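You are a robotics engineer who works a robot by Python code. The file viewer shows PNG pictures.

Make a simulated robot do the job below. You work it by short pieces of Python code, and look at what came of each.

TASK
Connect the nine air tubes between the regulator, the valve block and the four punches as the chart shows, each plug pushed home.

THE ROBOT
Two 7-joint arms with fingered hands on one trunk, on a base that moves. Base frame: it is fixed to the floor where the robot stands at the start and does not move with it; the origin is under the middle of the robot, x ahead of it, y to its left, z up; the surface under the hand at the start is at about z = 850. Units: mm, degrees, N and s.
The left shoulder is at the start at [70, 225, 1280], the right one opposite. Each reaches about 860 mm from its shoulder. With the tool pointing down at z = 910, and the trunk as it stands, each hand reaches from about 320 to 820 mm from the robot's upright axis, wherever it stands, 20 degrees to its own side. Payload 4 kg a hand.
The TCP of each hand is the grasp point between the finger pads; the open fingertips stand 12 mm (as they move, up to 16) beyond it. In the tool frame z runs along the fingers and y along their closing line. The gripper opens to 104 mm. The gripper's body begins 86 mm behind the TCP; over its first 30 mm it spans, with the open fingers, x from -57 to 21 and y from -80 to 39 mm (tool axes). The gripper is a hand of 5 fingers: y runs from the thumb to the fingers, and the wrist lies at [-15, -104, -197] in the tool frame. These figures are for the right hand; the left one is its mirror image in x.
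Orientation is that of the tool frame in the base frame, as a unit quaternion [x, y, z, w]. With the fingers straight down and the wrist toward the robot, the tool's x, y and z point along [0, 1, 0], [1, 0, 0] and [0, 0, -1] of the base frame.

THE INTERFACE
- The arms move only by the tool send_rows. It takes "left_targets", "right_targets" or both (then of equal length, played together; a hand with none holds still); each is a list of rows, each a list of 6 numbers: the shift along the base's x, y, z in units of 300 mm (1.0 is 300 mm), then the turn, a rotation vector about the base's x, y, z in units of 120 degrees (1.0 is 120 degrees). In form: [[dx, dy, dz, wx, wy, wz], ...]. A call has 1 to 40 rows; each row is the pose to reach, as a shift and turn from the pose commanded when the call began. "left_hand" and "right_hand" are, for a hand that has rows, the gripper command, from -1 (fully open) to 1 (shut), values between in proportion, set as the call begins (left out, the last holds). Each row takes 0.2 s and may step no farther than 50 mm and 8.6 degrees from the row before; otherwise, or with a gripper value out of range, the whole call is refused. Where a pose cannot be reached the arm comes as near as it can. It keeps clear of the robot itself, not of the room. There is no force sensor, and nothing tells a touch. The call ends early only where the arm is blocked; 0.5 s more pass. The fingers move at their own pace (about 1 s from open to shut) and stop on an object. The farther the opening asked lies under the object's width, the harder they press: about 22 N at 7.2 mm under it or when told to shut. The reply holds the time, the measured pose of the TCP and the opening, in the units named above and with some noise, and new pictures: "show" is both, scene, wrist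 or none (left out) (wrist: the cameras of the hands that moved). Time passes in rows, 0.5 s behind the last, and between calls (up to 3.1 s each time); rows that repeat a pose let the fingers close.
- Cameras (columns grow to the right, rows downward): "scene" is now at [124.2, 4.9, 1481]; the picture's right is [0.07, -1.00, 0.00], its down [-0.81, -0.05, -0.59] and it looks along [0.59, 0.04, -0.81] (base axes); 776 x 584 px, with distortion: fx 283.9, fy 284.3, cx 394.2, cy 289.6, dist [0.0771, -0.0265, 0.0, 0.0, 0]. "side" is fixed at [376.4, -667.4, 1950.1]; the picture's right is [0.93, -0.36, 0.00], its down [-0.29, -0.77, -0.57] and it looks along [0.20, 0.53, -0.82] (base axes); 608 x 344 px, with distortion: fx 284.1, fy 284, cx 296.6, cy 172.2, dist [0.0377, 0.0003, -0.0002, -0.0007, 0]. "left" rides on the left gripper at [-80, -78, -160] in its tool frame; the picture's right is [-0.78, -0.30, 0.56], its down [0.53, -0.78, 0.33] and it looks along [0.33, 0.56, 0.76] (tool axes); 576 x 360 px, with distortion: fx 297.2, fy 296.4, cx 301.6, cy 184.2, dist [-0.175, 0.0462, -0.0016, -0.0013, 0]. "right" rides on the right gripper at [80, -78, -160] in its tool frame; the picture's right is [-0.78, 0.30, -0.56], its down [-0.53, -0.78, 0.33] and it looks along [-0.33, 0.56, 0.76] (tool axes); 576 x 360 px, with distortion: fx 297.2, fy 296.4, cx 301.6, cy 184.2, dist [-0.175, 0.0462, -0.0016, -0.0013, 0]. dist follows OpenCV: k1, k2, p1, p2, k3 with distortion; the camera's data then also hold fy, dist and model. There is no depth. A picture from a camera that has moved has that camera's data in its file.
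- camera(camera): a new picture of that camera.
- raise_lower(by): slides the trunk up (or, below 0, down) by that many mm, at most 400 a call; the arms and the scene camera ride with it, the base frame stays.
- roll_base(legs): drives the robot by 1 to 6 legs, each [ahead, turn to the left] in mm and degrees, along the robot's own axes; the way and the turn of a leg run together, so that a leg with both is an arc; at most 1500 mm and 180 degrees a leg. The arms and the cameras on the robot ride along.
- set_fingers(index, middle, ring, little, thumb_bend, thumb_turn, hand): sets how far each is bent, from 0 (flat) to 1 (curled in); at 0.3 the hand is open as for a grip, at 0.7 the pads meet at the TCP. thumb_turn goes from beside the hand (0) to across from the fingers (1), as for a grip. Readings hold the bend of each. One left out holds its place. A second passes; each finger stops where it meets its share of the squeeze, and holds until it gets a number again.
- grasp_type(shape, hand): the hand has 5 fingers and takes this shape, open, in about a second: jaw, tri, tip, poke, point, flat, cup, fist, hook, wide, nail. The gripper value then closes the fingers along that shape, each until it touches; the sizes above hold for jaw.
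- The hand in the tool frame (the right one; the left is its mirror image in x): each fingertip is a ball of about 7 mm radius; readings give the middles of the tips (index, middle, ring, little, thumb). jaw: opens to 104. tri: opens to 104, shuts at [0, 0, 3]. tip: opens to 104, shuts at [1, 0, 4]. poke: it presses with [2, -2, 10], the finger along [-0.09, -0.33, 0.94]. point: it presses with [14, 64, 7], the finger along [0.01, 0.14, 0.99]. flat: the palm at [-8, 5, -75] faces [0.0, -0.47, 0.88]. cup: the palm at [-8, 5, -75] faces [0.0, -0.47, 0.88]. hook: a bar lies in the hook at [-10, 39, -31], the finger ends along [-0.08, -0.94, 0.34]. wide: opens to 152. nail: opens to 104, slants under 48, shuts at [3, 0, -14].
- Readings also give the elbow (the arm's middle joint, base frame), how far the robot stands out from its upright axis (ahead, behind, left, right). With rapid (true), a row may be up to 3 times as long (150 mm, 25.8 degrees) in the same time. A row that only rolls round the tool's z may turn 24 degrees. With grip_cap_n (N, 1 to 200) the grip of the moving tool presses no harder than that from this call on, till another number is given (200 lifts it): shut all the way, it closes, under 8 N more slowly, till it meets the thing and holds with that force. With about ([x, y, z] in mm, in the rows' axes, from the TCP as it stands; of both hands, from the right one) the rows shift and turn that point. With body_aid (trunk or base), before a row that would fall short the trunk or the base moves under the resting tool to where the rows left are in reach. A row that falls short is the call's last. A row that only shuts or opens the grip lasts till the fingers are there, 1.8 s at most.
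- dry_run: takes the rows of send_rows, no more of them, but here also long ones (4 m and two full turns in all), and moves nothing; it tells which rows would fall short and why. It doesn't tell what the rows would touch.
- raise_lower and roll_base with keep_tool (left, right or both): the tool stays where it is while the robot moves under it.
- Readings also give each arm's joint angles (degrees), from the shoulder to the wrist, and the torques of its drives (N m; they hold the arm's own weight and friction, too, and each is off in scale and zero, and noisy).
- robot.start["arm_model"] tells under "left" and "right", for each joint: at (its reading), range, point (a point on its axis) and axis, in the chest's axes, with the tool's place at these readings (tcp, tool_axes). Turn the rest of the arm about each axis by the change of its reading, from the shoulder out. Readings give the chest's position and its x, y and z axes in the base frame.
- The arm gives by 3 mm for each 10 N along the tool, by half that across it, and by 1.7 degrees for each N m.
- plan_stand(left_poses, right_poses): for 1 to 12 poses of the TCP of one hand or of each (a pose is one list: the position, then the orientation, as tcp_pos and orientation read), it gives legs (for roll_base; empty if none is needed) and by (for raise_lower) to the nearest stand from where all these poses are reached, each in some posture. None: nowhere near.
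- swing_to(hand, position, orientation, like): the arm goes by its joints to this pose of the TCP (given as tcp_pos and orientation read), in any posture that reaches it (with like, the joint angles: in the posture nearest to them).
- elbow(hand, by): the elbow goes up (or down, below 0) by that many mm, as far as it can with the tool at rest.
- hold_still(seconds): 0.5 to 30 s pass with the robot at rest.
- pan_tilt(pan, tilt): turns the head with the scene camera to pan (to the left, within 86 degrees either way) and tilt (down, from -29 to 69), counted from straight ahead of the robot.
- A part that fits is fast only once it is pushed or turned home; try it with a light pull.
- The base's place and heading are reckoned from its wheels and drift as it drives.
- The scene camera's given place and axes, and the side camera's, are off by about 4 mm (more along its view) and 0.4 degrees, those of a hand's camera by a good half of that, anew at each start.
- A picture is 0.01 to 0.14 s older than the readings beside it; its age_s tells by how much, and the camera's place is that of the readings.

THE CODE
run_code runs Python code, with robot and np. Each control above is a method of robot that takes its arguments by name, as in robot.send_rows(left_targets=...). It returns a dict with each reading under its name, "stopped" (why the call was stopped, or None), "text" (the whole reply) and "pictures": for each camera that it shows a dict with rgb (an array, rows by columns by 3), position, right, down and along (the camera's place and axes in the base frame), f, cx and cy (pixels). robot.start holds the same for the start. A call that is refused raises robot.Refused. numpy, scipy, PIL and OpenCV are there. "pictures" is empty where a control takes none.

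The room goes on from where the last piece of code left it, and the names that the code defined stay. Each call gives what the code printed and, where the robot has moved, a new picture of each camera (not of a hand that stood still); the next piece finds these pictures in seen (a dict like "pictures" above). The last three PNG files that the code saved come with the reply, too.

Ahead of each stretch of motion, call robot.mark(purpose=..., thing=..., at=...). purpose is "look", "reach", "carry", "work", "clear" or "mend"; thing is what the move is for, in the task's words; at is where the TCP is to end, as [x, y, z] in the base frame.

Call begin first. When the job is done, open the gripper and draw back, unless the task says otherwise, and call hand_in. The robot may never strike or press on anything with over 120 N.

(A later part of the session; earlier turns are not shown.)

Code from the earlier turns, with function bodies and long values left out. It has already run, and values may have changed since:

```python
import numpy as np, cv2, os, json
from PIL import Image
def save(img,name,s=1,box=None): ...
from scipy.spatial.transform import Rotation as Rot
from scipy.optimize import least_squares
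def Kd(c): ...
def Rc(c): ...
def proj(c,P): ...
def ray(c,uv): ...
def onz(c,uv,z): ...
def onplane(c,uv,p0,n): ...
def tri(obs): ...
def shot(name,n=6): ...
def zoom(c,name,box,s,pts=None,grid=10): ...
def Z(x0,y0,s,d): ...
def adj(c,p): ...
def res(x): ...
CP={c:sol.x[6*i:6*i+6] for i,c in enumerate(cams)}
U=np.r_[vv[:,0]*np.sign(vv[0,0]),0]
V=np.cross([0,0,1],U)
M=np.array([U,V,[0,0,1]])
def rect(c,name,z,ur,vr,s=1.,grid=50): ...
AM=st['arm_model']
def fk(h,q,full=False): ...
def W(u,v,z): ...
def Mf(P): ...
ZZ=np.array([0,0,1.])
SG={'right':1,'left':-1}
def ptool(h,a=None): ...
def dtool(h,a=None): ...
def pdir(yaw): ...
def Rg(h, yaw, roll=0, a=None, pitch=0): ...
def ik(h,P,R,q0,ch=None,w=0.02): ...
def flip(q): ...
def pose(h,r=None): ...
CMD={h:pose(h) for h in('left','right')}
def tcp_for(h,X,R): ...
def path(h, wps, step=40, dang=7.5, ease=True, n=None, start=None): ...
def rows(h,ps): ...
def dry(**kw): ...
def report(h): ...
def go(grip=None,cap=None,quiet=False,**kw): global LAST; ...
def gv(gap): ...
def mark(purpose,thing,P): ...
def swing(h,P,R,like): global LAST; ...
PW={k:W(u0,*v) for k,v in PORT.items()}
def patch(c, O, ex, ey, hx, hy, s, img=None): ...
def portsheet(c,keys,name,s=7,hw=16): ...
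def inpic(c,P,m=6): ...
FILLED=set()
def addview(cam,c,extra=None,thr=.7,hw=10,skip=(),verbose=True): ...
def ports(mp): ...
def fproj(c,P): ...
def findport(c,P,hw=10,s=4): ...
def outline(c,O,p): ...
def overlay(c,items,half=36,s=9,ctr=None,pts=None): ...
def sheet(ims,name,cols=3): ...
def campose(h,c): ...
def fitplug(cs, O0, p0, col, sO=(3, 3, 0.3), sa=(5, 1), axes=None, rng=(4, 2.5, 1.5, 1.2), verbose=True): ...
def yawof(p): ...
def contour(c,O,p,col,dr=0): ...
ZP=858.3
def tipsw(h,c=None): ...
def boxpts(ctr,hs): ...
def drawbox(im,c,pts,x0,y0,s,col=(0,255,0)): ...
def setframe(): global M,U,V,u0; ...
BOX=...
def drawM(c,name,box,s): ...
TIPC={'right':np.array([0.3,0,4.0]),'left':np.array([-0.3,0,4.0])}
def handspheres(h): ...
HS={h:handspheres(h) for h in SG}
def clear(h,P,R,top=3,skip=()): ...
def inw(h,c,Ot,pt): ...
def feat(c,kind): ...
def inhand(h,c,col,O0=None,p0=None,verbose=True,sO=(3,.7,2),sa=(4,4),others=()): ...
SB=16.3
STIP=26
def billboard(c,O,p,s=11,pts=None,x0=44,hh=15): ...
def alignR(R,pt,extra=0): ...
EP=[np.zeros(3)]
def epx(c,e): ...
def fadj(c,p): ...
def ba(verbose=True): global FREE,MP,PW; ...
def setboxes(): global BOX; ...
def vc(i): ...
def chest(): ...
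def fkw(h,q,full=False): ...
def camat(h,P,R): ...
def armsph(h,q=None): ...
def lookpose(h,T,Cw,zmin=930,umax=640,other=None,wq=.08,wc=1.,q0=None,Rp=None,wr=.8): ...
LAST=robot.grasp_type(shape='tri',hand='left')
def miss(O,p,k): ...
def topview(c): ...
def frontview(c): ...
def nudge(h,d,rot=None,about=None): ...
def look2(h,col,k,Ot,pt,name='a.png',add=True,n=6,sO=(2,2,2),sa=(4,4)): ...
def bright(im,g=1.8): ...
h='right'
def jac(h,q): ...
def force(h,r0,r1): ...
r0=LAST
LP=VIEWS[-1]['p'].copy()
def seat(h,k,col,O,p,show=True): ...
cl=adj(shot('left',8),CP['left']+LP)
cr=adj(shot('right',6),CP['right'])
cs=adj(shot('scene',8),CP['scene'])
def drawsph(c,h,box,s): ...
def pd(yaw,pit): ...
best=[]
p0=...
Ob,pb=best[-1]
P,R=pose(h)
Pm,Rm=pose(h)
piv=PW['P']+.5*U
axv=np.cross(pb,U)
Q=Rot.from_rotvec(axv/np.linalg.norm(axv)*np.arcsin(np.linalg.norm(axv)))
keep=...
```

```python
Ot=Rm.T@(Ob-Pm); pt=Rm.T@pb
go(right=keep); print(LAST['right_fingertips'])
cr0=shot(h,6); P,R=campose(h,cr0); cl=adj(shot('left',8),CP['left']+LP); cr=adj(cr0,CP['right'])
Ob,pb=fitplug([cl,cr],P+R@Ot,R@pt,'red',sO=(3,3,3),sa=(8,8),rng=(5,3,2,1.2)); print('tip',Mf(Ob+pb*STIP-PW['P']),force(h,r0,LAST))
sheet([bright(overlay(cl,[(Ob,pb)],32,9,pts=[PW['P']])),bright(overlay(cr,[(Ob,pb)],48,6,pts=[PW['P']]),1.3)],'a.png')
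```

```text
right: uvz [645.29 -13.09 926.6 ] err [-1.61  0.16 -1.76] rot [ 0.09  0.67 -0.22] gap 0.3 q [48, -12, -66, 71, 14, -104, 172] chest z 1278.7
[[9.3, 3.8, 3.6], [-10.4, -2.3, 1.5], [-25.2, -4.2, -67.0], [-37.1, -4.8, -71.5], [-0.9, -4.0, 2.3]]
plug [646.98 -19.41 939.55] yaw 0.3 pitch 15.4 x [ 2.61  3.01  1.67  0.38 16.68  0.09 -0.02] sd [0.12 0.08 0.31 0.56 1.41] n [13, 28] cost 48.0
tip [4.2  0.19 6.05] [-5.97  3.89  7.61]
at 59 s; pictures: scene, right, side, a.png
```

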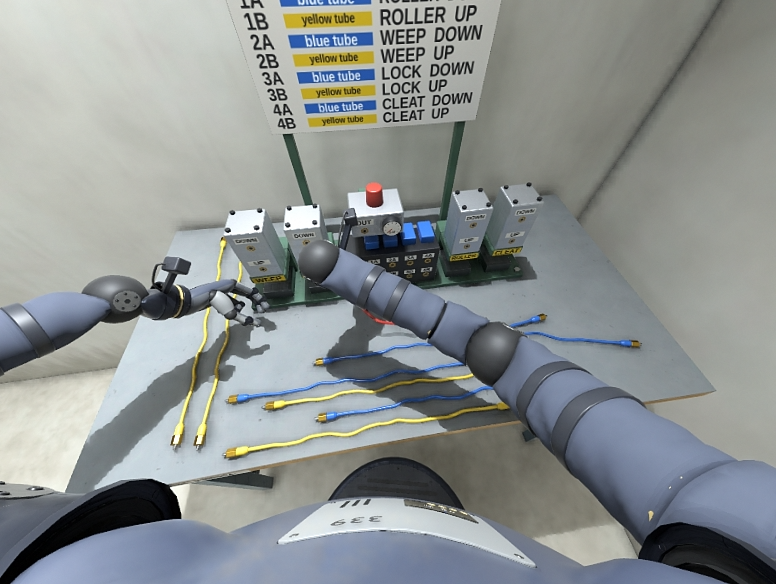

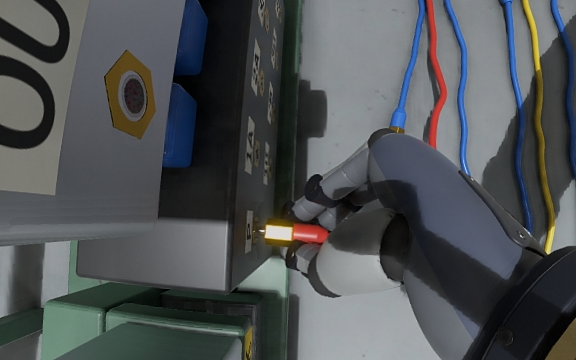

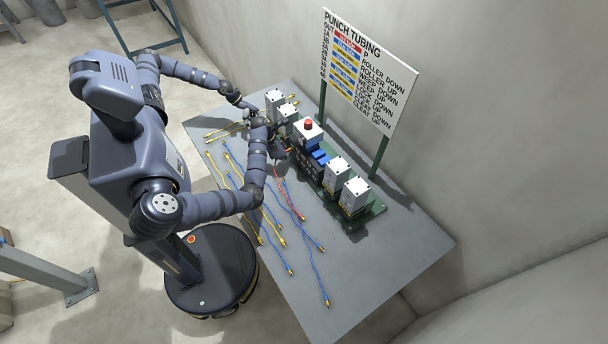

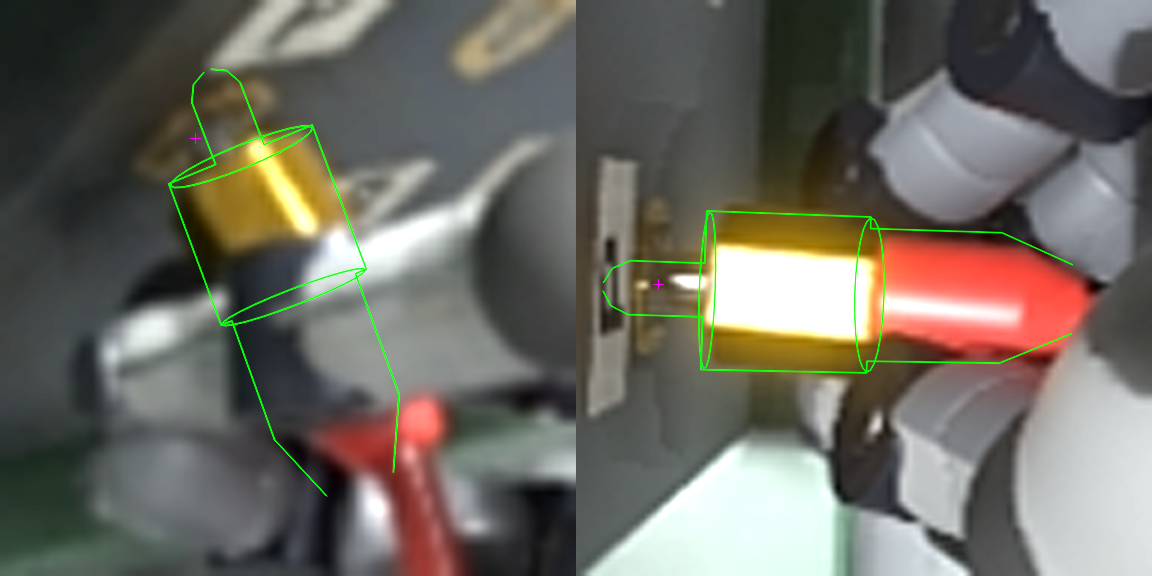

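```python
r0=LAST; ims=[]; Pc,R=CMD[h]; Ot2=None
def depth(h,k,col,s0):
    c0=shot(h,4); cr=adj(c0,CP[h]); O,p=fitplug([cr],PW[k]-U*s0,U,col,sO=(4,1.5,.3),sa=(4,.5),rng=(4,2.5,1.5,1.2),verbose=False)
    d=(O+p*STIP-PW[k])@U; print('depth %.1f'%d,'yaw %.1f'%yawof(p),'F',force(h,r0,LAST),LAST[h+'_fingertips'][:2],LAST[h+'_fingertips'][4])
    return d,cr,O,p
for dd in(4,8):
    go(right=[(Pc+U*(dd-2)+ZZ*1,R),(Pc+U*dd+ZZ*1,R)])
    d,cr,O,p=depth(h,'P','red',21)
    cl=adj(shot('left',6),CP['left']+LP)
    ims+=[bright(overlay(cl,[(PW['P']-U*SB,U)],28,7,pts=[PW['P']])),overlay(cr,[(PW['P']-U*SB,U)],40,5,pts=[PW['P']])]
    if d>8: break
sheet(ims,'a.png',4)
```

```text
right: uvz [648.57 -12.18 928.3 ] err [-2.33  1.06 -1.06] rot [ 0.05  0.26 -0.06] gap 0.3 q [49, -13, -66, 71, 13, -104, 172] chest z 1278.8
depth 4.8 yaw -4.2 F [ 3.91 -1.91  0.72] [[7.4, 4.4, 4.0], [-8.4, -1.9, 1.2]] [0.1, -3.8, 1.3]
right: uvz [649.57 -11.38 927.3 ] err [-5.33  1.86 -2.06] rot [-0.01  0.45 -0.16] gap 0.3 q [49, -13, -66, 70, 14, -103, 172] chest z 1277.8
depth 4.9 yaw -3.7 F [11.07 -1.08  4.01] [[9.6, 4.9, 4.9], [-8.4, -1.9, 1.2]] [0.1, -3.8, 1.3]
at 61 s; pictures: scene, side, a.png
```

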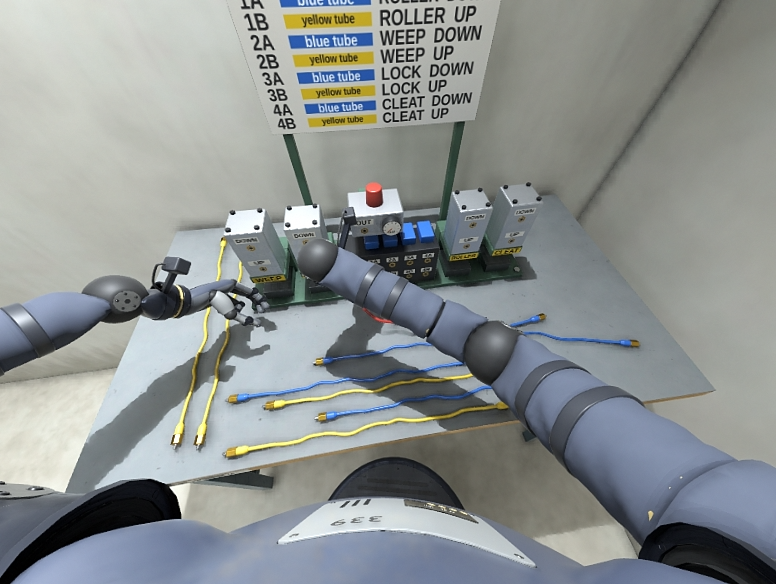

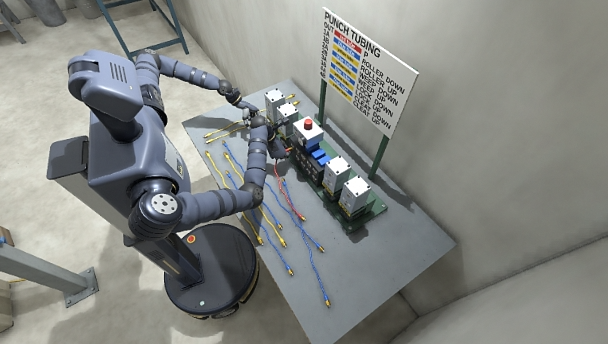

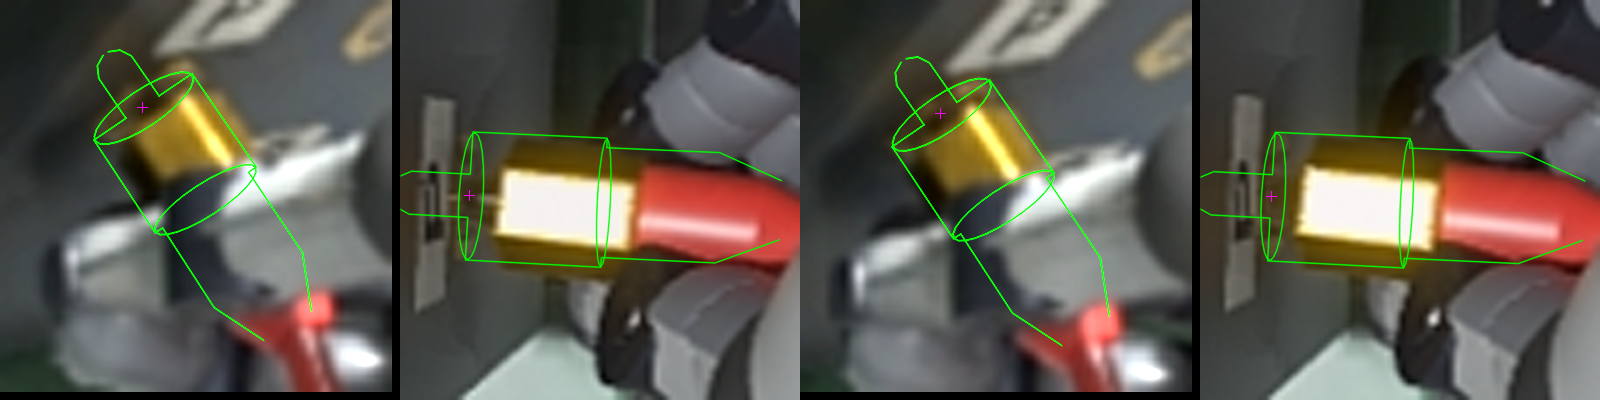

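```python
ims=[]
for dd in(11.5,15):
    go(right=[(Pc+U*(dd-1.5)+ZZ*1.5-2*V,R),(Pc+U*dd+ZZ*1.5-2*V,R)])
    d,cr,O,p=depth(h,'P','red',20)
    cl=adj(shot('left',6),CP['left']+LP)
    ims+=[bright(overlay(cl,[(PW['P']-U*SB,U)],28,7,pts=[PW['P']])),overlay(cr,[(PW['P']-U*SB,U)],40,5,pts=[PW['P']])]
    if d>8: break
sheet(ims,'a.png',4)
```

```text
right: uvz [653.44 -12.87 926.7 ] err [-4.96  2.37 -3.16] rot [-0.04  0.6  -0.27] gap 0.3 q [50, -13, -67, 69, 15, -102, 173] chest z 1280.1
depth 9.6 yaw -1.7 F [10.43 -3.54  5.21] [[9.4, 4.6, 3.8], [-8.4, -1.9, 1.2]] [0.1, -3.8, 1.3]
at 61 s; pictures: scene, right, side, a.png
```

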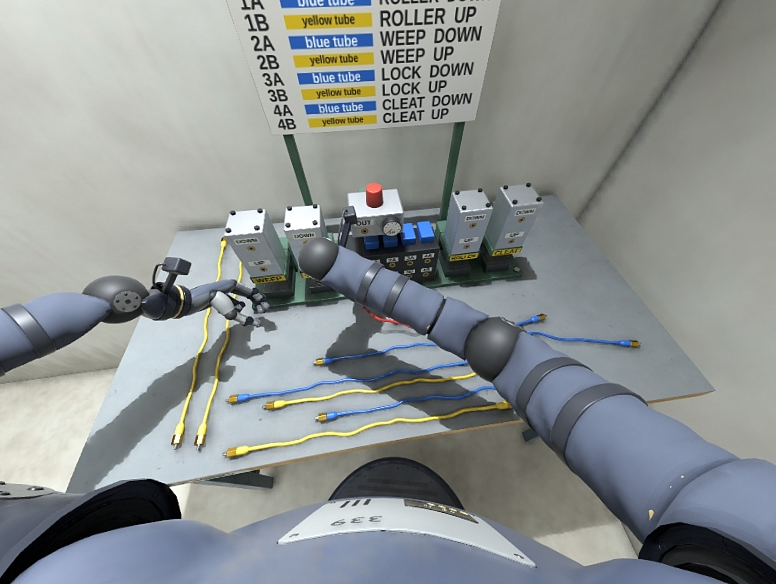

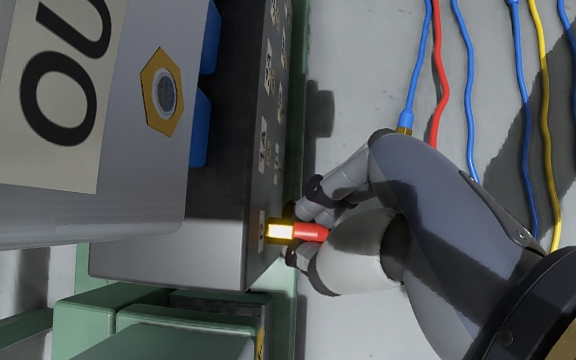

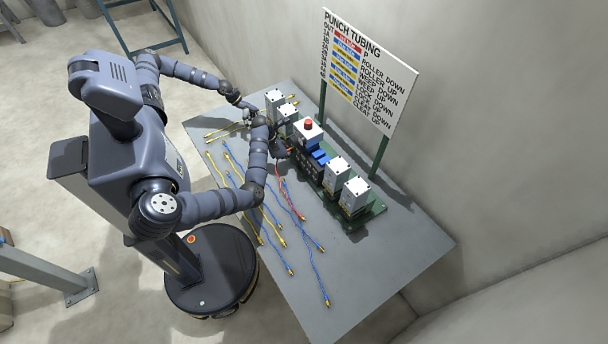

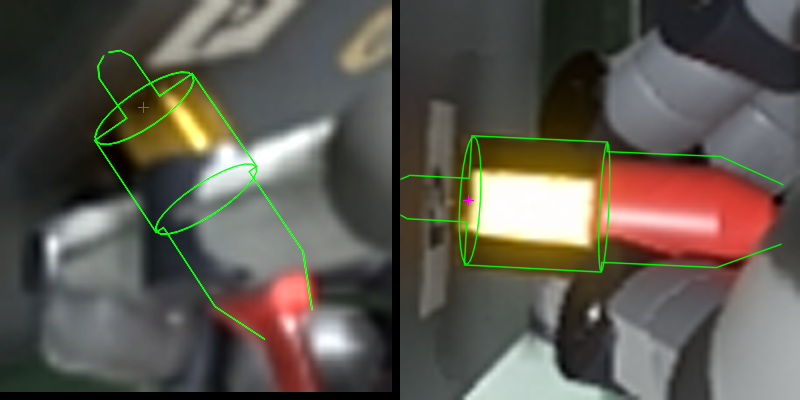

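```python
c0=shot(h,3); P,R=campose(h,c0); print('cage: joint',R.T@(PW['P']-U*SB-P),'dir',R.T@U,'up',R.T@ZZ,LAST['right_fingertips'],LAST['right_bend'])
Pm,Rm=pose(h); Rk=CMD[h][1]
mark('work','red tube plug in port P, light pull',Pm)
go(right=[(Pm,Rk),(Pm-U*2,Rk),(Pm-U*4,Rk)])
d,cr,O,p=depth(h,'P','red',16.3)
cl=adj(shot('left',6),CP['left']+LP)
sheet([bright(overlay(cl,[(PW['P']-U*SB,U)],50,6,pts=[PW['P']],ctr=PW['P']-U*30)),overlay(cr,[(PW['P']-U*SB,U)],60,5,pts=[PW['P']],ctr=PW['P']-U*30)],'a.png')
```

```text
cage: joint [  7.77  -2.13 -12.14] dir [ 0.78 -0.23  0.58] up [ 0.43 -0.48 -0.76] [[9.4, 4.6, 3.8], [-8.4, -1.9, 1.2], [-25.0, -4.2, -65.2], [-37.1, -4.8, -71.5], [0.1, -3.8, 1.3]] [0.7, 0.73, 1.0, 1.0, 0.71, 1.0]
right: uvz [652.38 -13.45 925.8 ] err [ 2.95 -0.58 -0.9 ] rot [ 0.02  0.15 -0.09] gap 0.3 q [50, -12, -67, 70, 14, -103, 173] chest z 1279.5
depth 8.7 yaw -1.6 F [-6.94 -0.65  0.04] [[9.4, 4.6, 3.8], [-8.4, -1.9, 1.2]] [0.1, -3.8, 1.3]
at 62 s; pictures: scene, side, a.png
```

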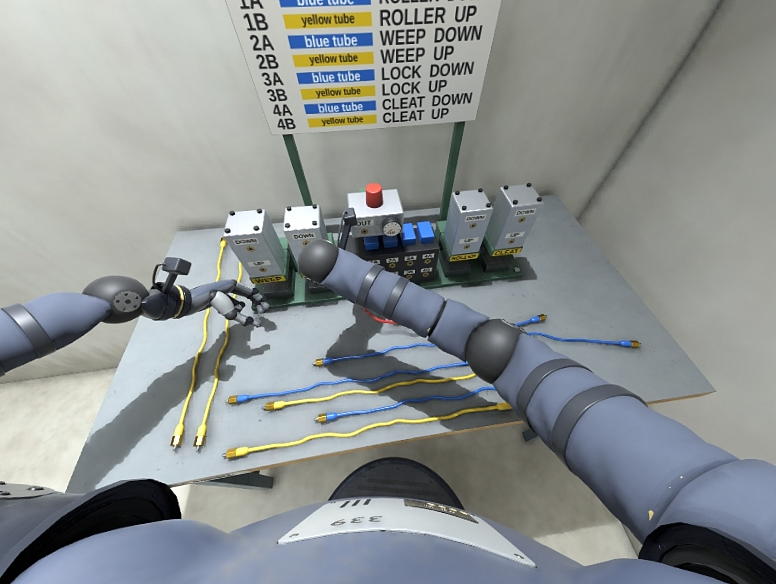

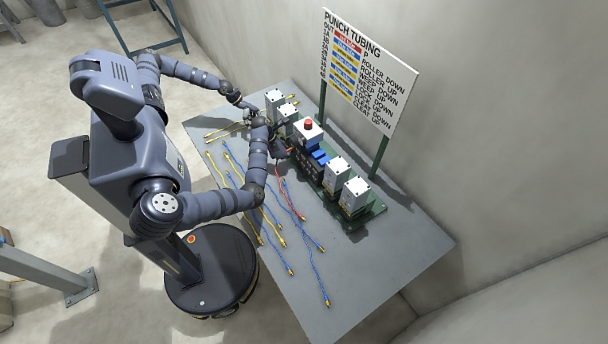

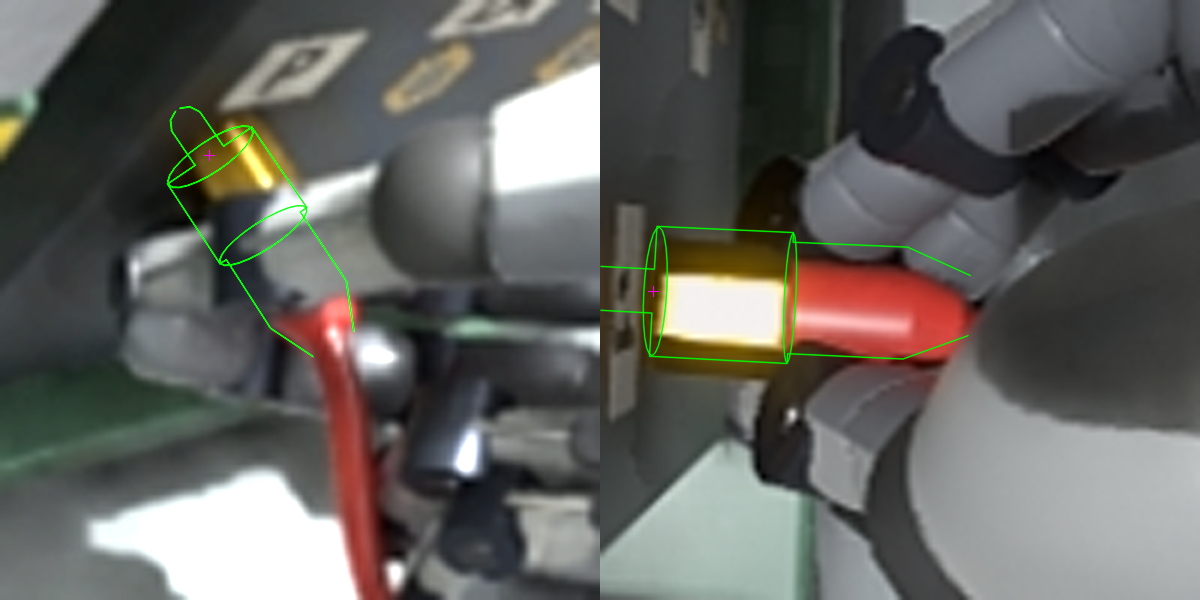

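```python
cl=adj(shot('left',12),CP['left']+LP); P,R=pose(h); ft=np.array(LAST['right_fingertips'])
im=bright(overlay(cl,[(PW['P']-U*SB,U)],56,8,pts=[P+R@t for t in ft],ctr=PW['P']-U*45),1.6)
im2=bright(overlay(adj(shot('right',6),CP['right']),[(PW['P']-U*SB,U)],56,8,pts=[P+R@t for t in ft],ctr=PW['P']-U*38),1.6)
sheet([im,im2],'a.png')
print(R.T@(cl['position']-P), proj(cl,[P+R@t for t in ft]),proj(cl,PW['P']-U*45))
for nm,dv in(('x',[10,0,0]),('y',[0,10,0]),('z',[0,0,10])): print(nm,(proj(cl,P+R@np.array(dv))-proj(cl,P))*8)
```

```text
[-101.97 -284.64 -138.11] [[480.28  92.78]
 [476.95 107.63]
 [546.5  126.64]
 [551.74 141.23]
 [477.63  98.72]] [[510.41 115.68]]
x [[ 14.12 -77.11]]
y [[31.4  26.65]]
z [[-75.45   1.07]]
at 62 s; pictures: a.png
```

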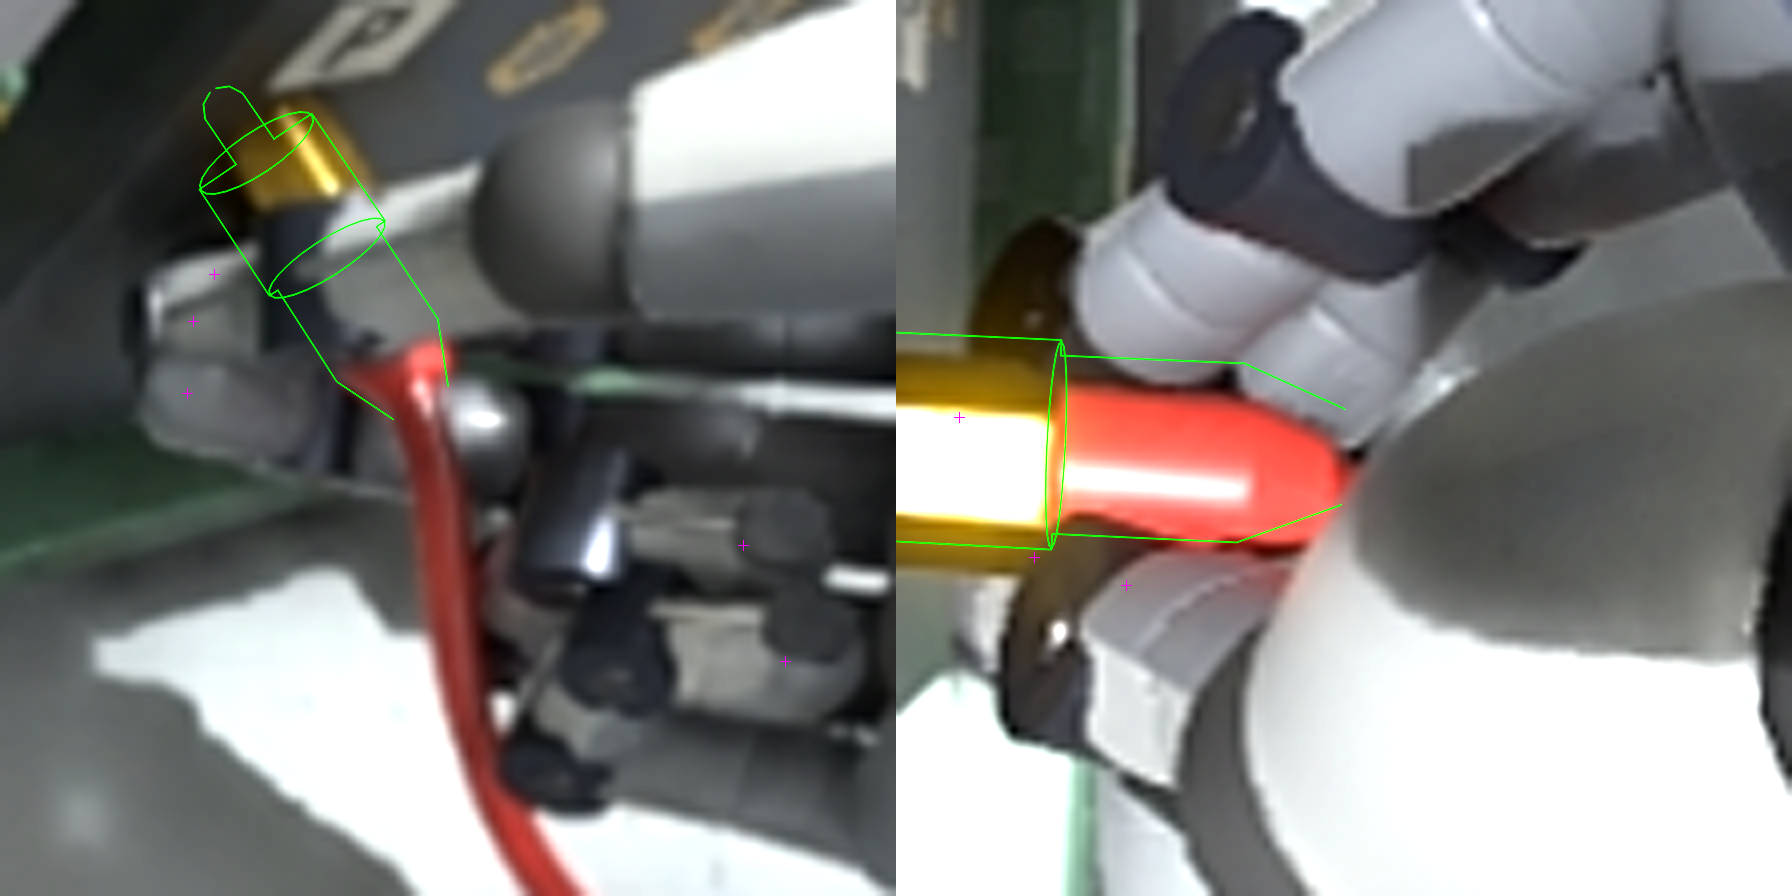

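```python
FILLED.add('P'); TILT=6
CAGE_O=np.array([7.8,-1.5,-12.1]); CAGE_D=np.array([.78,-.23,.58]); CAGE_D/=np.linalg.norm(CAGE_D)
ch=chest()[0]
qpick=ik('left',W(510,-290,862),Rg('left',-85),[30,-10,-68,70,0,-65,98],ch); qout=ik('left',W(645,-49,1065),Rg('left',8,25,pitch=10),[60,10,-55,76,30,-95,140],ch); print(qpick,qout)
oth=np.vstack([armsph('left',qpick[0]),armsph('left',qout[0])])
Pr,Rr,qr=lookpose('right',PW['OUT']-15*U,W(510,-370,1250),zmin=990,other=oth,q0=[40,50,-50,95,60,-70,40])
h='right'; P,R=CMD[h]
def blend(R0,R1,f): return Rot.from_rotvec(Rot.from_matrix(R1@R0.T).as_rotvec()*f).as_matrix()@R0
w1=P-R[:,2]*45-U*8
ps=[(P+U*2,R)]*2+path(h,[(w1,R),(W(570,-130,1040),blend(R,Rr,.3)),(Pr,Rr)],start=(P,R))
print(len(ps),dry(right=ps)[:100],min(clear(h,*q,skip=('plugP',))[0] for q in ps[3:]))
```

```text
(array([ 37.79, -14.06, -72.66,  73.09,  -5.09, -92.45,  91.08]), np.float64(0.002432797887138359), np.float64(0.0003400196259572367)) (array([  73.1 ,   24.08,  -68.6 ,   94.16,   59.51, -113.  ,  170.  ]), np.float64(26.895000469586623), np.float64(5.440562856942821))
look q [ 45.  49. -32.  96.  87. -69.  10.] tcp [ 592.07 -337.07 1077.89] cam [ 508.36 -368.4  1251.9 ] px [[107.62  65.69]] z [-0.08  0.5  -0.87] y [0.97 0.24 0.05] pen [0.   0.22 0.   0.  ] turn 28.086033898313726
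21 every row is in reach
right fingertips at the last pose, as now bent (base frame): [[651.0, -188.0,  (29.8, 'C', 21)
at 62 s; pictures: scene, side
```

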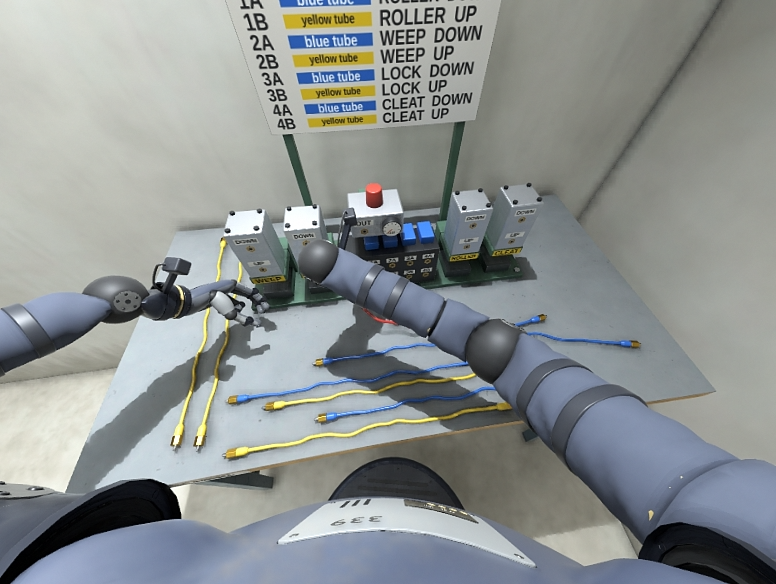

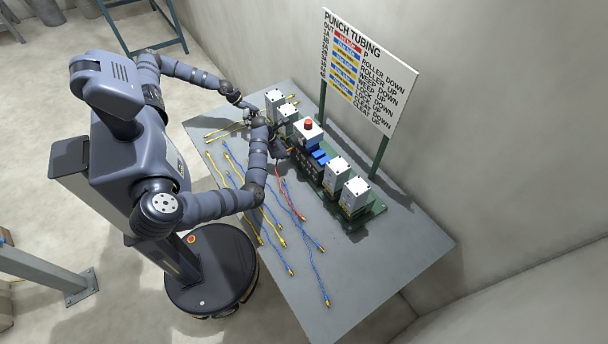

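```python
mark('clear','red tube plug in port P',Pr)
go(right=ps,grip=gv(32))
rb=shot('right',6); i=addview('right',rb,hw=5); sb=shot('scene',6); addview('scene',sb,hw=4,verbose=False); lb=shot('left',6); addview('left',lb,hw=4,verbose=False); ba()
def tablemap(cs,name,ur=(310,690),vr=(-680,420),s=1.4):
    sheet([rect(c,None,ZP,ur,vr,s,50) for c in cs],name,1)
tablemap([vc(i+1)],'a.png')
Oh=PW['P']-U*SB
sheet([bright(billboard(vc(i),Oh,U,pts=[PW['P']],x0=34,s=9,hh=13),1.4),bright(billboard(vc(i+2),Oh,U,pts=[PW['P']],x0=34,s=9,hh=13),1.4)],'b.png')
```

```text
right: uvz [ 590.72 -335.98 1078.3 ] err [-1.36  1.09  0.41] rot [ 0.11 -0.15 -0.16] gap 32.3 q [61, 58, -58, 96, 100, -55, 9] chest z 1278.7
right 14 {'A1': [-0.5, 0.9], 'B1': [-0.3, 0.7], 'A2': [-0.5, 0.6], 'B2': [-0.4, 0.6], 'A3': [-0.1, 0.7], 'B3': [-0.3, 0.9], 'A4': [-0.3, 0.4], 'B4': [-0.3, 0.8], 'OUT': [-0.3, 0.8], 'WD': [-0.2, 0.8], 'WU': [-0.3, 0.8], 'LD': [-0.2, 0.8], 'LU': [-0.2, 0.8], 'RD': [-0.2, 0.6]}
rms 0.47 MP [ 667.96   12.66  -63.27   44.02  950.67  898.66  -19.3   940.55  -49.12 1067.32] EP [array([-1.17,  0.59,  0.01])] L [ 0.83  4.09 -2.99 -0.21  0.18  0.08] R [ 1.24 -0.11  4.48  0.04  0.18  0.11] last [-0.78  0.1  -0.44  0.05  0.03 -0.05]
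at 69 s; pictures: scene, right, side, a.png, b.png
```

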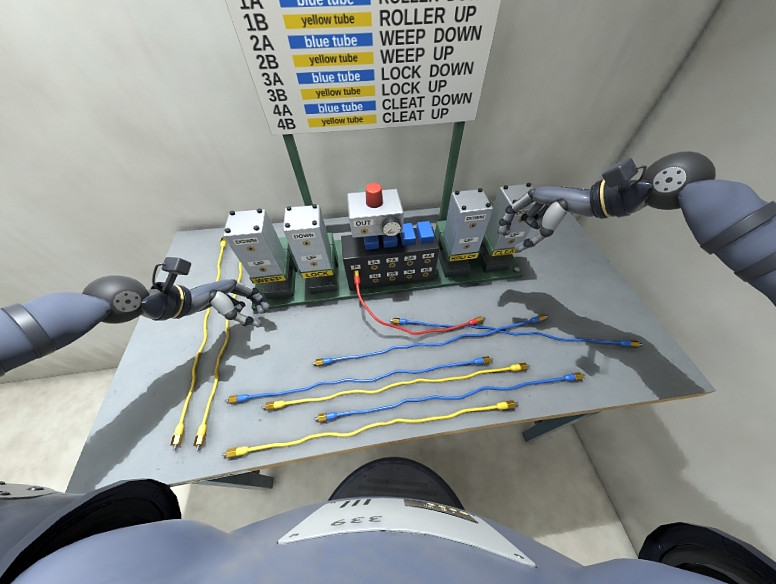

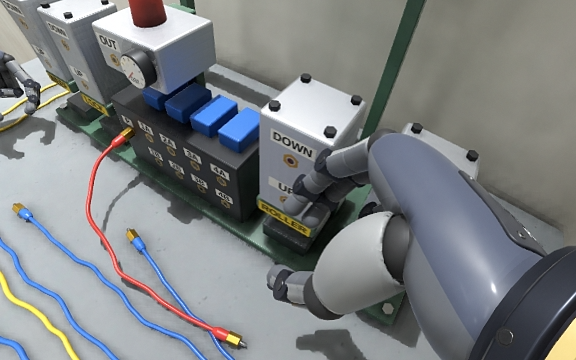

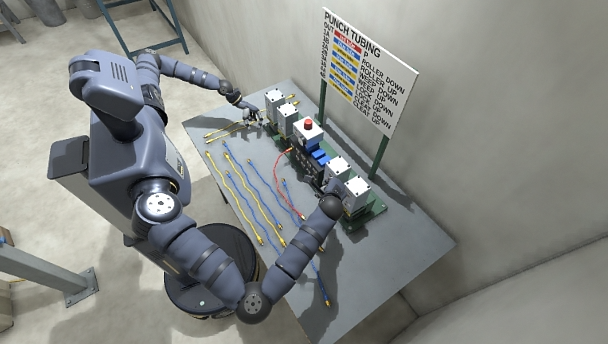

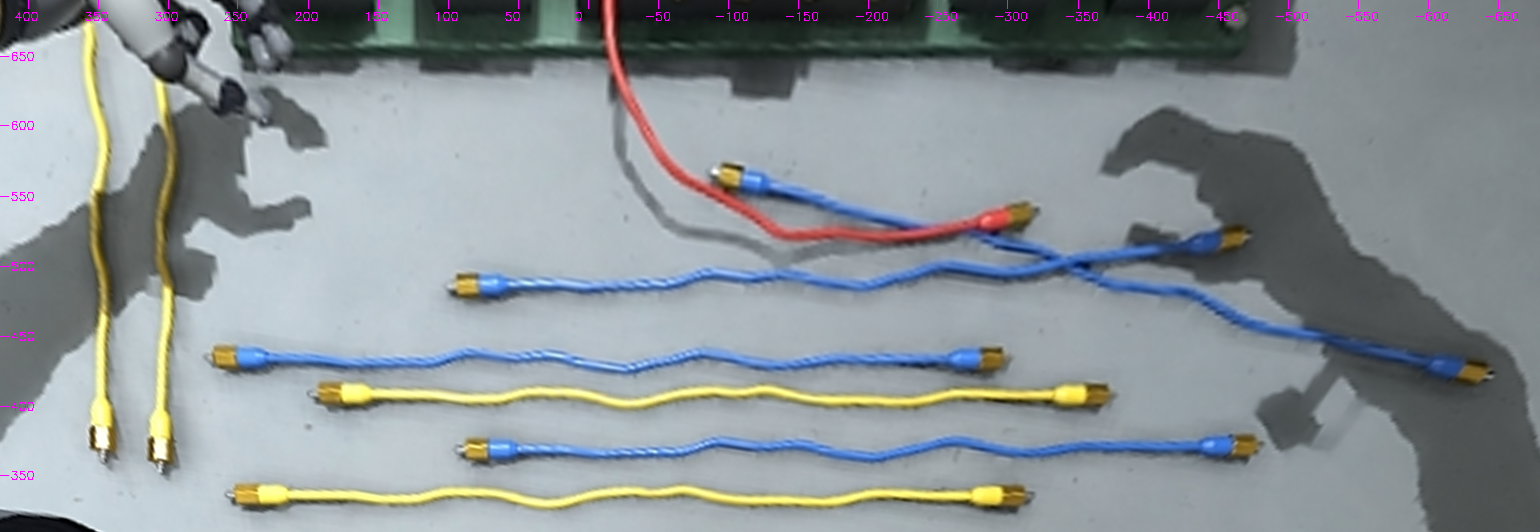

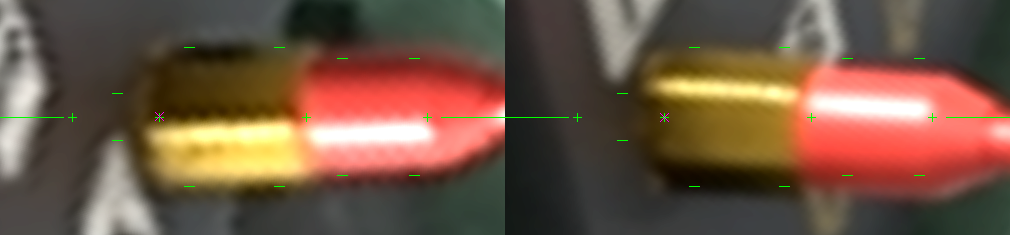

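```python
O,p=fitplug([vc(i),vc(i+1)],W(535,-300,ZP+.5),pdir(-76),'red',sO=(4,4,1.5),sa=(6,3))
im=rect(vc(i),None,ZP-3,(490,570),(-350,-240),6,10); Image.fromarray(im).save('a.png')
def mir(h,x): return np.array(x,float)*[SG[h],1,1]
def frame(h,pt,roll,yaw=0,pitch=0):
    # tool rotation that points the tool-frame direction pt along (yaw,pitch); roll>0 leans the hand to its own side
    pt=pt/np.linalg.norm(pt); yt=np.array([0,1.,0]); yt=yt-pt*(yt@pt); yt/=np.linalg.norm(yt)
    p=pd(yaw,pitch); yw=np.cross(p,ZZ)*SG[h]; yw/=np.linalg.norm(yw); yw=Rot.from_rotvec(p*np.radians(roll*SG[h])).apply(yw)
    return np.array([p,yw,np.cross(p,yw)]).T@np.array([pt,yt,np.cross(pt,yt)])
def axes_(h): return np.array([ptool(h),[0,1.,0],dtool(h)])
def stage1(h,k,roll,back,Ot=None,pt=None,pitch=10,over=7):
    ax=axes_(h); Ot=np.array([3.5,-4.5,7])@ax if Ot is None else Ot
    pt=np.array([1,-np.radians(over),0])@ax if pt is None else pt; pt=pt/np.linalg.norm(pt)
    R=frame(h,pt,roll,0,pitch); return PW[k]-pd(0,pitch)*back-R@(Ot+pt*STIP),R
def stage2(h,k,roll,depth=4.,cd=None):
    R=frame(h,mir(h,CAGE_D if cd is None else cd),roll); return PW[k]+U*(depth-STIP)-R@mir(h,CAGE_O),R
def ikm(h,P,R,q0,ch):
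    # IK that stays off the joint ends; returns joints, error, margin
    lo,hi=np.array(AM[h]['range']).T; lo=lo.copy(); lo[1]=-19; q0=np.clip(np.array(q0,float),lo+1,hi-1); Rch=chest()[1] if len(ch)==3 else Rot.from_rotvec(ZZ*np.radians(ch[3])).as_matrix()
    def f(q):
        p,r=fk(h,q); m=np.minimum(q-lo,hi-q); return np.r_[Rch@p+ch[:3]-P,Rot.from_matrix(Rch@r@R.T).as_rotvec()*300,.004*(q-q0),.02*np.maximum(0,18-m)]
    s=least_squares(f,q0,bounds=(lo,hi),max_nfev=60); return s.x,np.linalg.norm(s.fun[:6]),np.minimum(s.x-lo,hi-s.x).min()
def survey(h,k,rolls,dzs=(0,),ch=None,over=7,cd=None):
    ch=chest()[0] if ch is None else np.array(ch,float)
    for dz in dzs:
        for ro in rolls:
            c2=ch.copy(); c2[2]+=dz; a=stage1(h,k,ro,-4,over=over); b=stage2(h,k,ro,10,cd)
            qa,ea,ma=ikm(h,*a,[60,5,-65,70,35,-95,145],c2); qb,eb,mb=ikm(h,*b,qa,c2)
            print(k,'dz',dz,'roll',ro,'| 1:',qa.round().astype(int),'e%.0f m%.0f'%(ea,ma),clear(h,*a,top=2),'| 2:',qb.round().astype(int),'e%.0f m%.0f'%(eb,mb),clear(h,*b,top=2))
survey('left','OUT',(30,50,65,80),(0,120))
```

```text
plug [ 533.67 -297.78  859.07] yaw -81.4 pitch 1.1 x [-2.48 -0.75  0.27 -5.41  1.13 -0.19 -0.02] sd [0.18 0.13 0.5  0.69 1.74] n [35, 35] cost 31.8
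OUT dz 0 roll 30 | 1: [  68   26  -61  100   60 -115  172] e11 m0 [(12.1, 'reg', 24), (22.7, 'gauge', 31)] | 2: [  49   14  -47   97   20 -115  172] e75 m0 [(1.3, 'reg', 30), (6.6, 'gauge', 31)]
OUT dz 0 roll 50 | 1: [  51   30  -42  109   57 -107  165] e0 m7 [(11.1, 'reg', 24), (20.8, 'L', 16)] | 2: [  38    9  -31  108   18 -115  172] e33 m0 [(1.3, 'reg', 30), (10.3, 'gauge', 30)]
OUT dz 0 roll 65 | 1: [ 39  30 -28 111  59 -98 155] e0 m17 [(10.7, 'reg', 24), (16.7, 'L', 16)] | 2: [  33    5  -20  113   22 -115  172] e2 m0 [(1.3, 'reg', 30), (10.7, 'gauge', 30)]
OUT dz 0 roll 80 | 1: [ 32  36 -26 109  71 -79 148] e0 m24 [(10.8, 'reg', 24), (12.6, 'L', 16)] | 2: [  25   -3   -7  116   23 -109  164] e0 m6 [(1.3, 'reg', 30), (12.5, 'gauge', 30)]
OUT dz 120 roll 30 | 1: [  47   21  -54   98   38 -111  165] e0 m4 [(12.1, 'reg', 24), (22.7, 'gauge', 31)] | 2: [  27   -6  -29   93  -19 -115  154] e0 m0 [(1.3, 'reg', 30), (6.6, 'gauge', 31)]
OUT dz 120 roll 50 | 1: [ 35  26 -39 104  42 -96 155] e0 m17 [(11.1, 'reg', 24), (20.8, 'L', 16)] | 2: [  22   -3  -22  103   -3 -106  158] e0 m9 [(1.3, 'reg', 30), (10.3, 'gauge', 30)]
OUT dz 120 roll 65 | 1: [ 31  35 -39 104  55 -77 151] e0 m21 [(10.7, 'reg', 24), (16.7, 'L', 16)] | 2: [ 17  -1 -15 107   9 -98 158] e0 m14 [(1.3, 'reg', 30), (10.7, 'gauge', 30)]
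OUT dz 120 roll 80 | 1: [ 25  37 -34 100  69 -62 137] e0 m35 [(10.8, 'reg', 24), (12.6, 'L', 16)] | 2: [ 13   3 -11 108  25 -87 160] e0 m12 [(1.3, 'reg', 30), (12.5, 'gauge', 30)]
at 69 s; pictures: a.png
```

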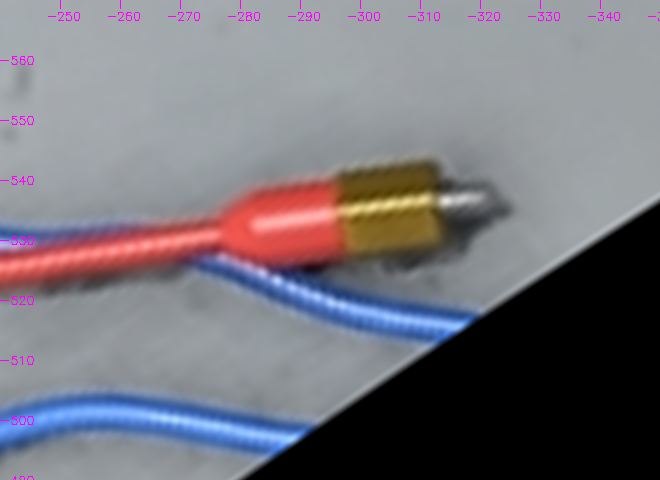

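```python
h='left'; yaw=-80; R=Rg(h,yaw,-1); Xh=W(537,-283,893)
Pm,Rm=pose(h); print(Mf(Pm-CMD[h][0])); CMD[h]=(CMD[h][0]+2*V+.5*U,CMD[h][1])
mark('reach','red tube, free plug',W(545,-296,ZP))
R0=CMD[h][1]
ps=path(h,[(W(530,110,1000),blend(R0,R,.3)),(W(505,-60,1020),blend(R0,R,.7)),(W(525,-230,960),R),(tcp_for(h,Xh,R),R)],step=45)
def gapto(h,ps):
    o='left' if h=='right' else 'right'; S=armsph(o); return min((np.linalg.norm((P+HS[h][:,:3]@R.T)[:,None]-S[None,:,:3],axis=2)-HS[h][:,3][:,None]-S[None,:,3]).min() for P,R in ps)
def check(h,ps,skip=()):
    t=dry(**{h:ps[:40]}); print(len(ps),t.split('\n')[0][:330],min(clear(h,*q,skip=skip)[0] for q in ps),'other arm %.0f'%gapto(h,ps)); return t.startswith('every')
if check(h,ps):
    go(left=ps); c=shot(h,4); i=addview(h,c,hw=5); ba()
    O,p=fitplug([vc(i)],O,p,'red',sO=(4,4,.7),sa=(6,2)); print(LAST['left_fingertips'])
    sheet([overlay(vc(i),[(O,p)],60,5,pts=tipsw(h,c))],'a.png')
```

```text
[1.14 2.61 0.1 ]
14 every row is in reach (40.8, 'W', 16) other arm 74
left: uvz [ 536.69 -283.18  900.1 ] err [-0.11 -0.87  3.15] rot [ 0.34 -0.13 -0.23] gap 33.3 q [60, -12, -91, 74, 22, -95, 110] chest z 1278.4
left 6 {'A1': [-1.7, -1.7], 'A2': [-1.6, -1.9], 'A3': [-1.4, -2.1], 'A4': [-1.2, -2.3], 'LU': [-2.2, -1.3], 'RU': [-0.5, -3.0]}
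rms 0.48 MP [ 668.22   12.55  -61.93   44.02  950.92  898.91  -17.96  940.82  -47.88 1067.63] EP [array([-1.16,  0.67, -0.02])] L [ 0.63  3.78 -3.81 -0.17  0.09  0.17] R [ 1.   -0.33  4.25  0.02  0.2   0.17] last [-0.   -0.63 -0.52  0.05 -0.07  0.03]
plug [ 534.5  -295.82  858.97] yaw -79.3 pitch 0.2 x [-0.93  0.43 -0.08  2.03 -0.92 -0.06] sd [0.23 0.28 0.69 0.74 1.38] n [34] cost 21.3
[[-9.4, 23.2, 4.1], [9.2, 23.6, 3.3], [25.1, -7.2, -54.7], [36.0, -8.5, -62.0], [-0.1, -24.1, 3.0]]
at 72 s; pictures: scene, left, side, a.png
```

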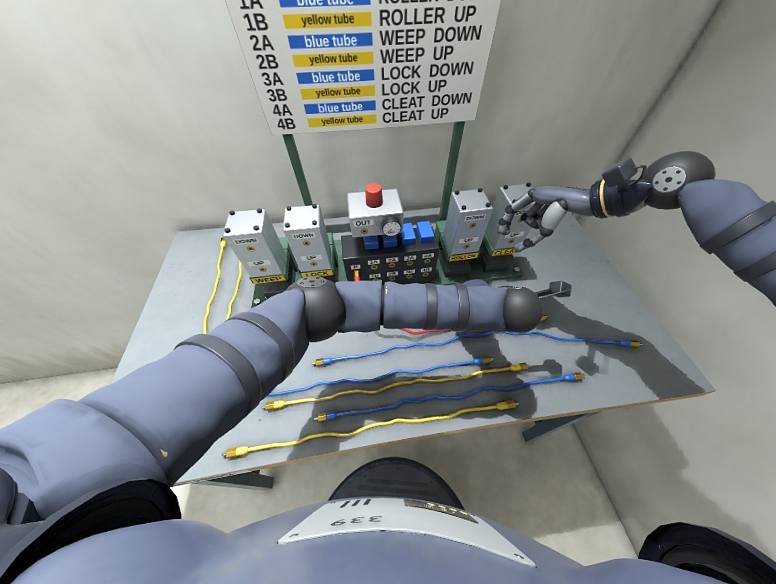

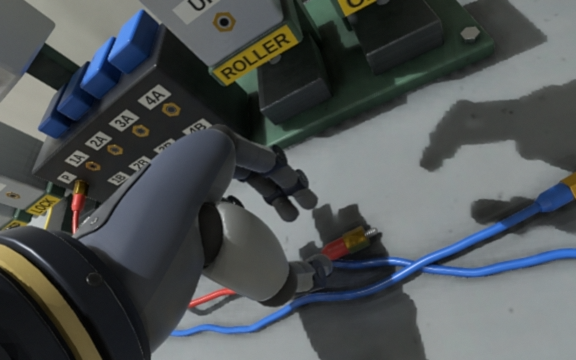

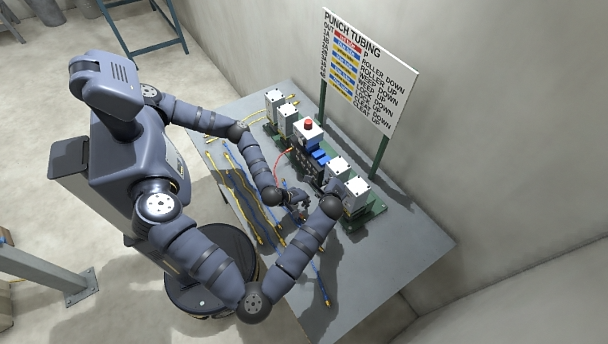

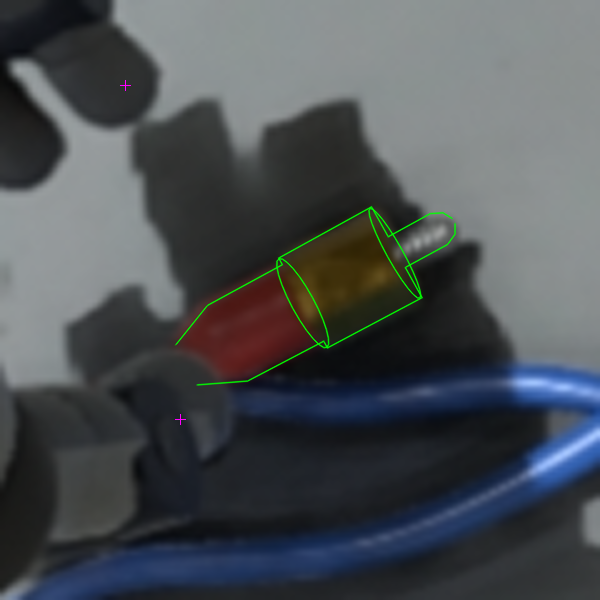

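```python
import inspect
print({k:Mf(v) for k,v in PW.items()}); print(TIPC,SG,TILT,CAGE_O,CAGE_D)
```

```text
{'A1': array([668.22, -61.93, 950.92]), 'B1': array([668.22, -61.93, 898.91]), 'A2': array([ 668.22, -105.95,  950.92]), 'B2': array([ 668.22, -105.95,  898.91]), 'A3': array([ 668.22, -149.96,  950.92]), 'B3': array([ 668.22, -149.96,  898.91]), 'A4': array([ 668.22, -193.98,  950.92]), 'B4': array([ 668.22, -193.98,  898.91]), 'P': array([668.22, -17.96, 940.82]), 'OUT': array([ 668.09,  -47.88, 1067.63]), 'WD': array([ 668.13,  184.16, 1050.59]), 'WU': array([668.13, 184.16, 985.76]), 'LD': array([ 668.13,   74.18, 1050.59]), 'LU': array([668.13,  74.18, 985.76]), 'RD': array([ 668.13, -286.  , 1050.59]), 'RU': array([ 668.13, -286.  ,  985.76]), 'CD': array([ 668.13, -396.21, 1050.59]), 'CU': array([ 668.13, -396.21,  985.76])}
{'right': array([0.3, 0. , 4. ]), 'left': array([-0.3,  0. ,  4. ])} {'right': 1, 'left': -1} 6 [  7.8  -1.5 -12.1] [ 0.78 -0.23  0.58]
at 72 s; pictures: none, as the robot has not moved
```

```python
cs={n:shot(n,4) for n in('scene','side','left','right')}
Image.fromarray(cv2.resize(cs['scene']['rgb'],None,fx=2,fy=2,interpolation=cv2.INTER_CUBIC)).save('a.png')
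sheet([cv2.resize(cs[n]['rgb'],None,fx=1.6,fy=1.6,interpolation=cv2.INTER_CUBIC) for n in('left','right')],'b.png',2)
Image.fromarray(cv2.resize(cs['side']['rgb'],None,fx=2.5,fy=2.5,interpolation=cv2.INTER_CUBIC)).save('c.png')
print(Mf(O),yawof(p)); print(report('left')); print(report('right')); print(list(BOX.items()))
```

```text
[ 534.5  -295.82  858.97] -79.26388651367145
left: uvz [ 537.21 -282.2   900.1 ] err [-0.11 -0.87  3.15] rot [ 0.34 -0.13 -0.23] gap 33.3 q [60, -12, -91, 74, 22, -95, 110] chest z 1278.4
right: uvz [ 591.77 -334.41 1078.2 ] err [-1.12  1.23  0.31] rot [ 0.03 -0.07 -0.14] gap 32.3 q [61, 58, -58, 96, 100, -55, 9] chest z 1278.4
[('block', (np.float64(668.2185628334602), 770, np.float64(-221.93094900622356), np.float64(5.069050993776429), 863, 989)), ('reg', (np.float64(668.2185628334602), 750, np.float64(-129.93094900622356), np.float64(-23.93094900622357), 1052, 1103)), ('gauge', (np.float64(648.2185628334602), np.float64(668.2185628334602), np.float64(-123.93094900622357), np.float64(-87.93094900622357), 1057, 1094)), ('knob', (np.float64(692.8185628334602), np.float64(722.8185628334602), np.float64(-90.93094900622357), np.float64(-60.93094900622357), 1103, 1141)), ('sol', (np.float64(684.8185628334602), 760, np.float64(-208.93094900622356), np.float64(-46.93094900622357), 989, 1010)), ('plate', (np.float64(650.8185628334602), 860, np.float64(-466.93094900622356), np.float64(255.06905099377644), 850, 863)), ('W', (np.float64(668.2185628334602), np.float64(739.8185628334602), np.float64(149.16213556557443), np.float64(219.16213556557443), 945, 1096)), ('Wdie', (np.float64(678.8185628334602), 760, np.float64(151.16213556557443), np.float64(217.16213556557443), 863, 945)), ('L', (np.float64(668.2185628334602), np.float64(739.8185628334602), np.float64(39.18075682205068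), np.float64(109.18075682205068), 945, 1096)), ('Ldie', (np.float64(678.8185628334602), 760, np.float64(41.18075682205068), np.float64(107.18075682205068), 863, 945)), ('R', (np.float64(668.2185628334602), np.float64(739.8185628334602), np.float64(-321.00075915686136), np.float64(-251.00075915686136), 945, 1096)), ('Rdie', (np.float64(678.8185628334602), 760, np.float64(-319.00075915686136), np.float64(-253.00075915686136), 863, 945)), ('C', (np.float64(668.2185628334602), np.float64(739.8185628334602), np.float64(-431.20802008288837), np.float64(-361.20802008288837), 945, 1096)), ('Cdie', (np.float64(678.8185628334602), 760, np.float64(-429.20802008288837), np.float64(-363.20802008288837), 863, 945))]
at 72 s; pictures: a.png, b.png, c.png
```

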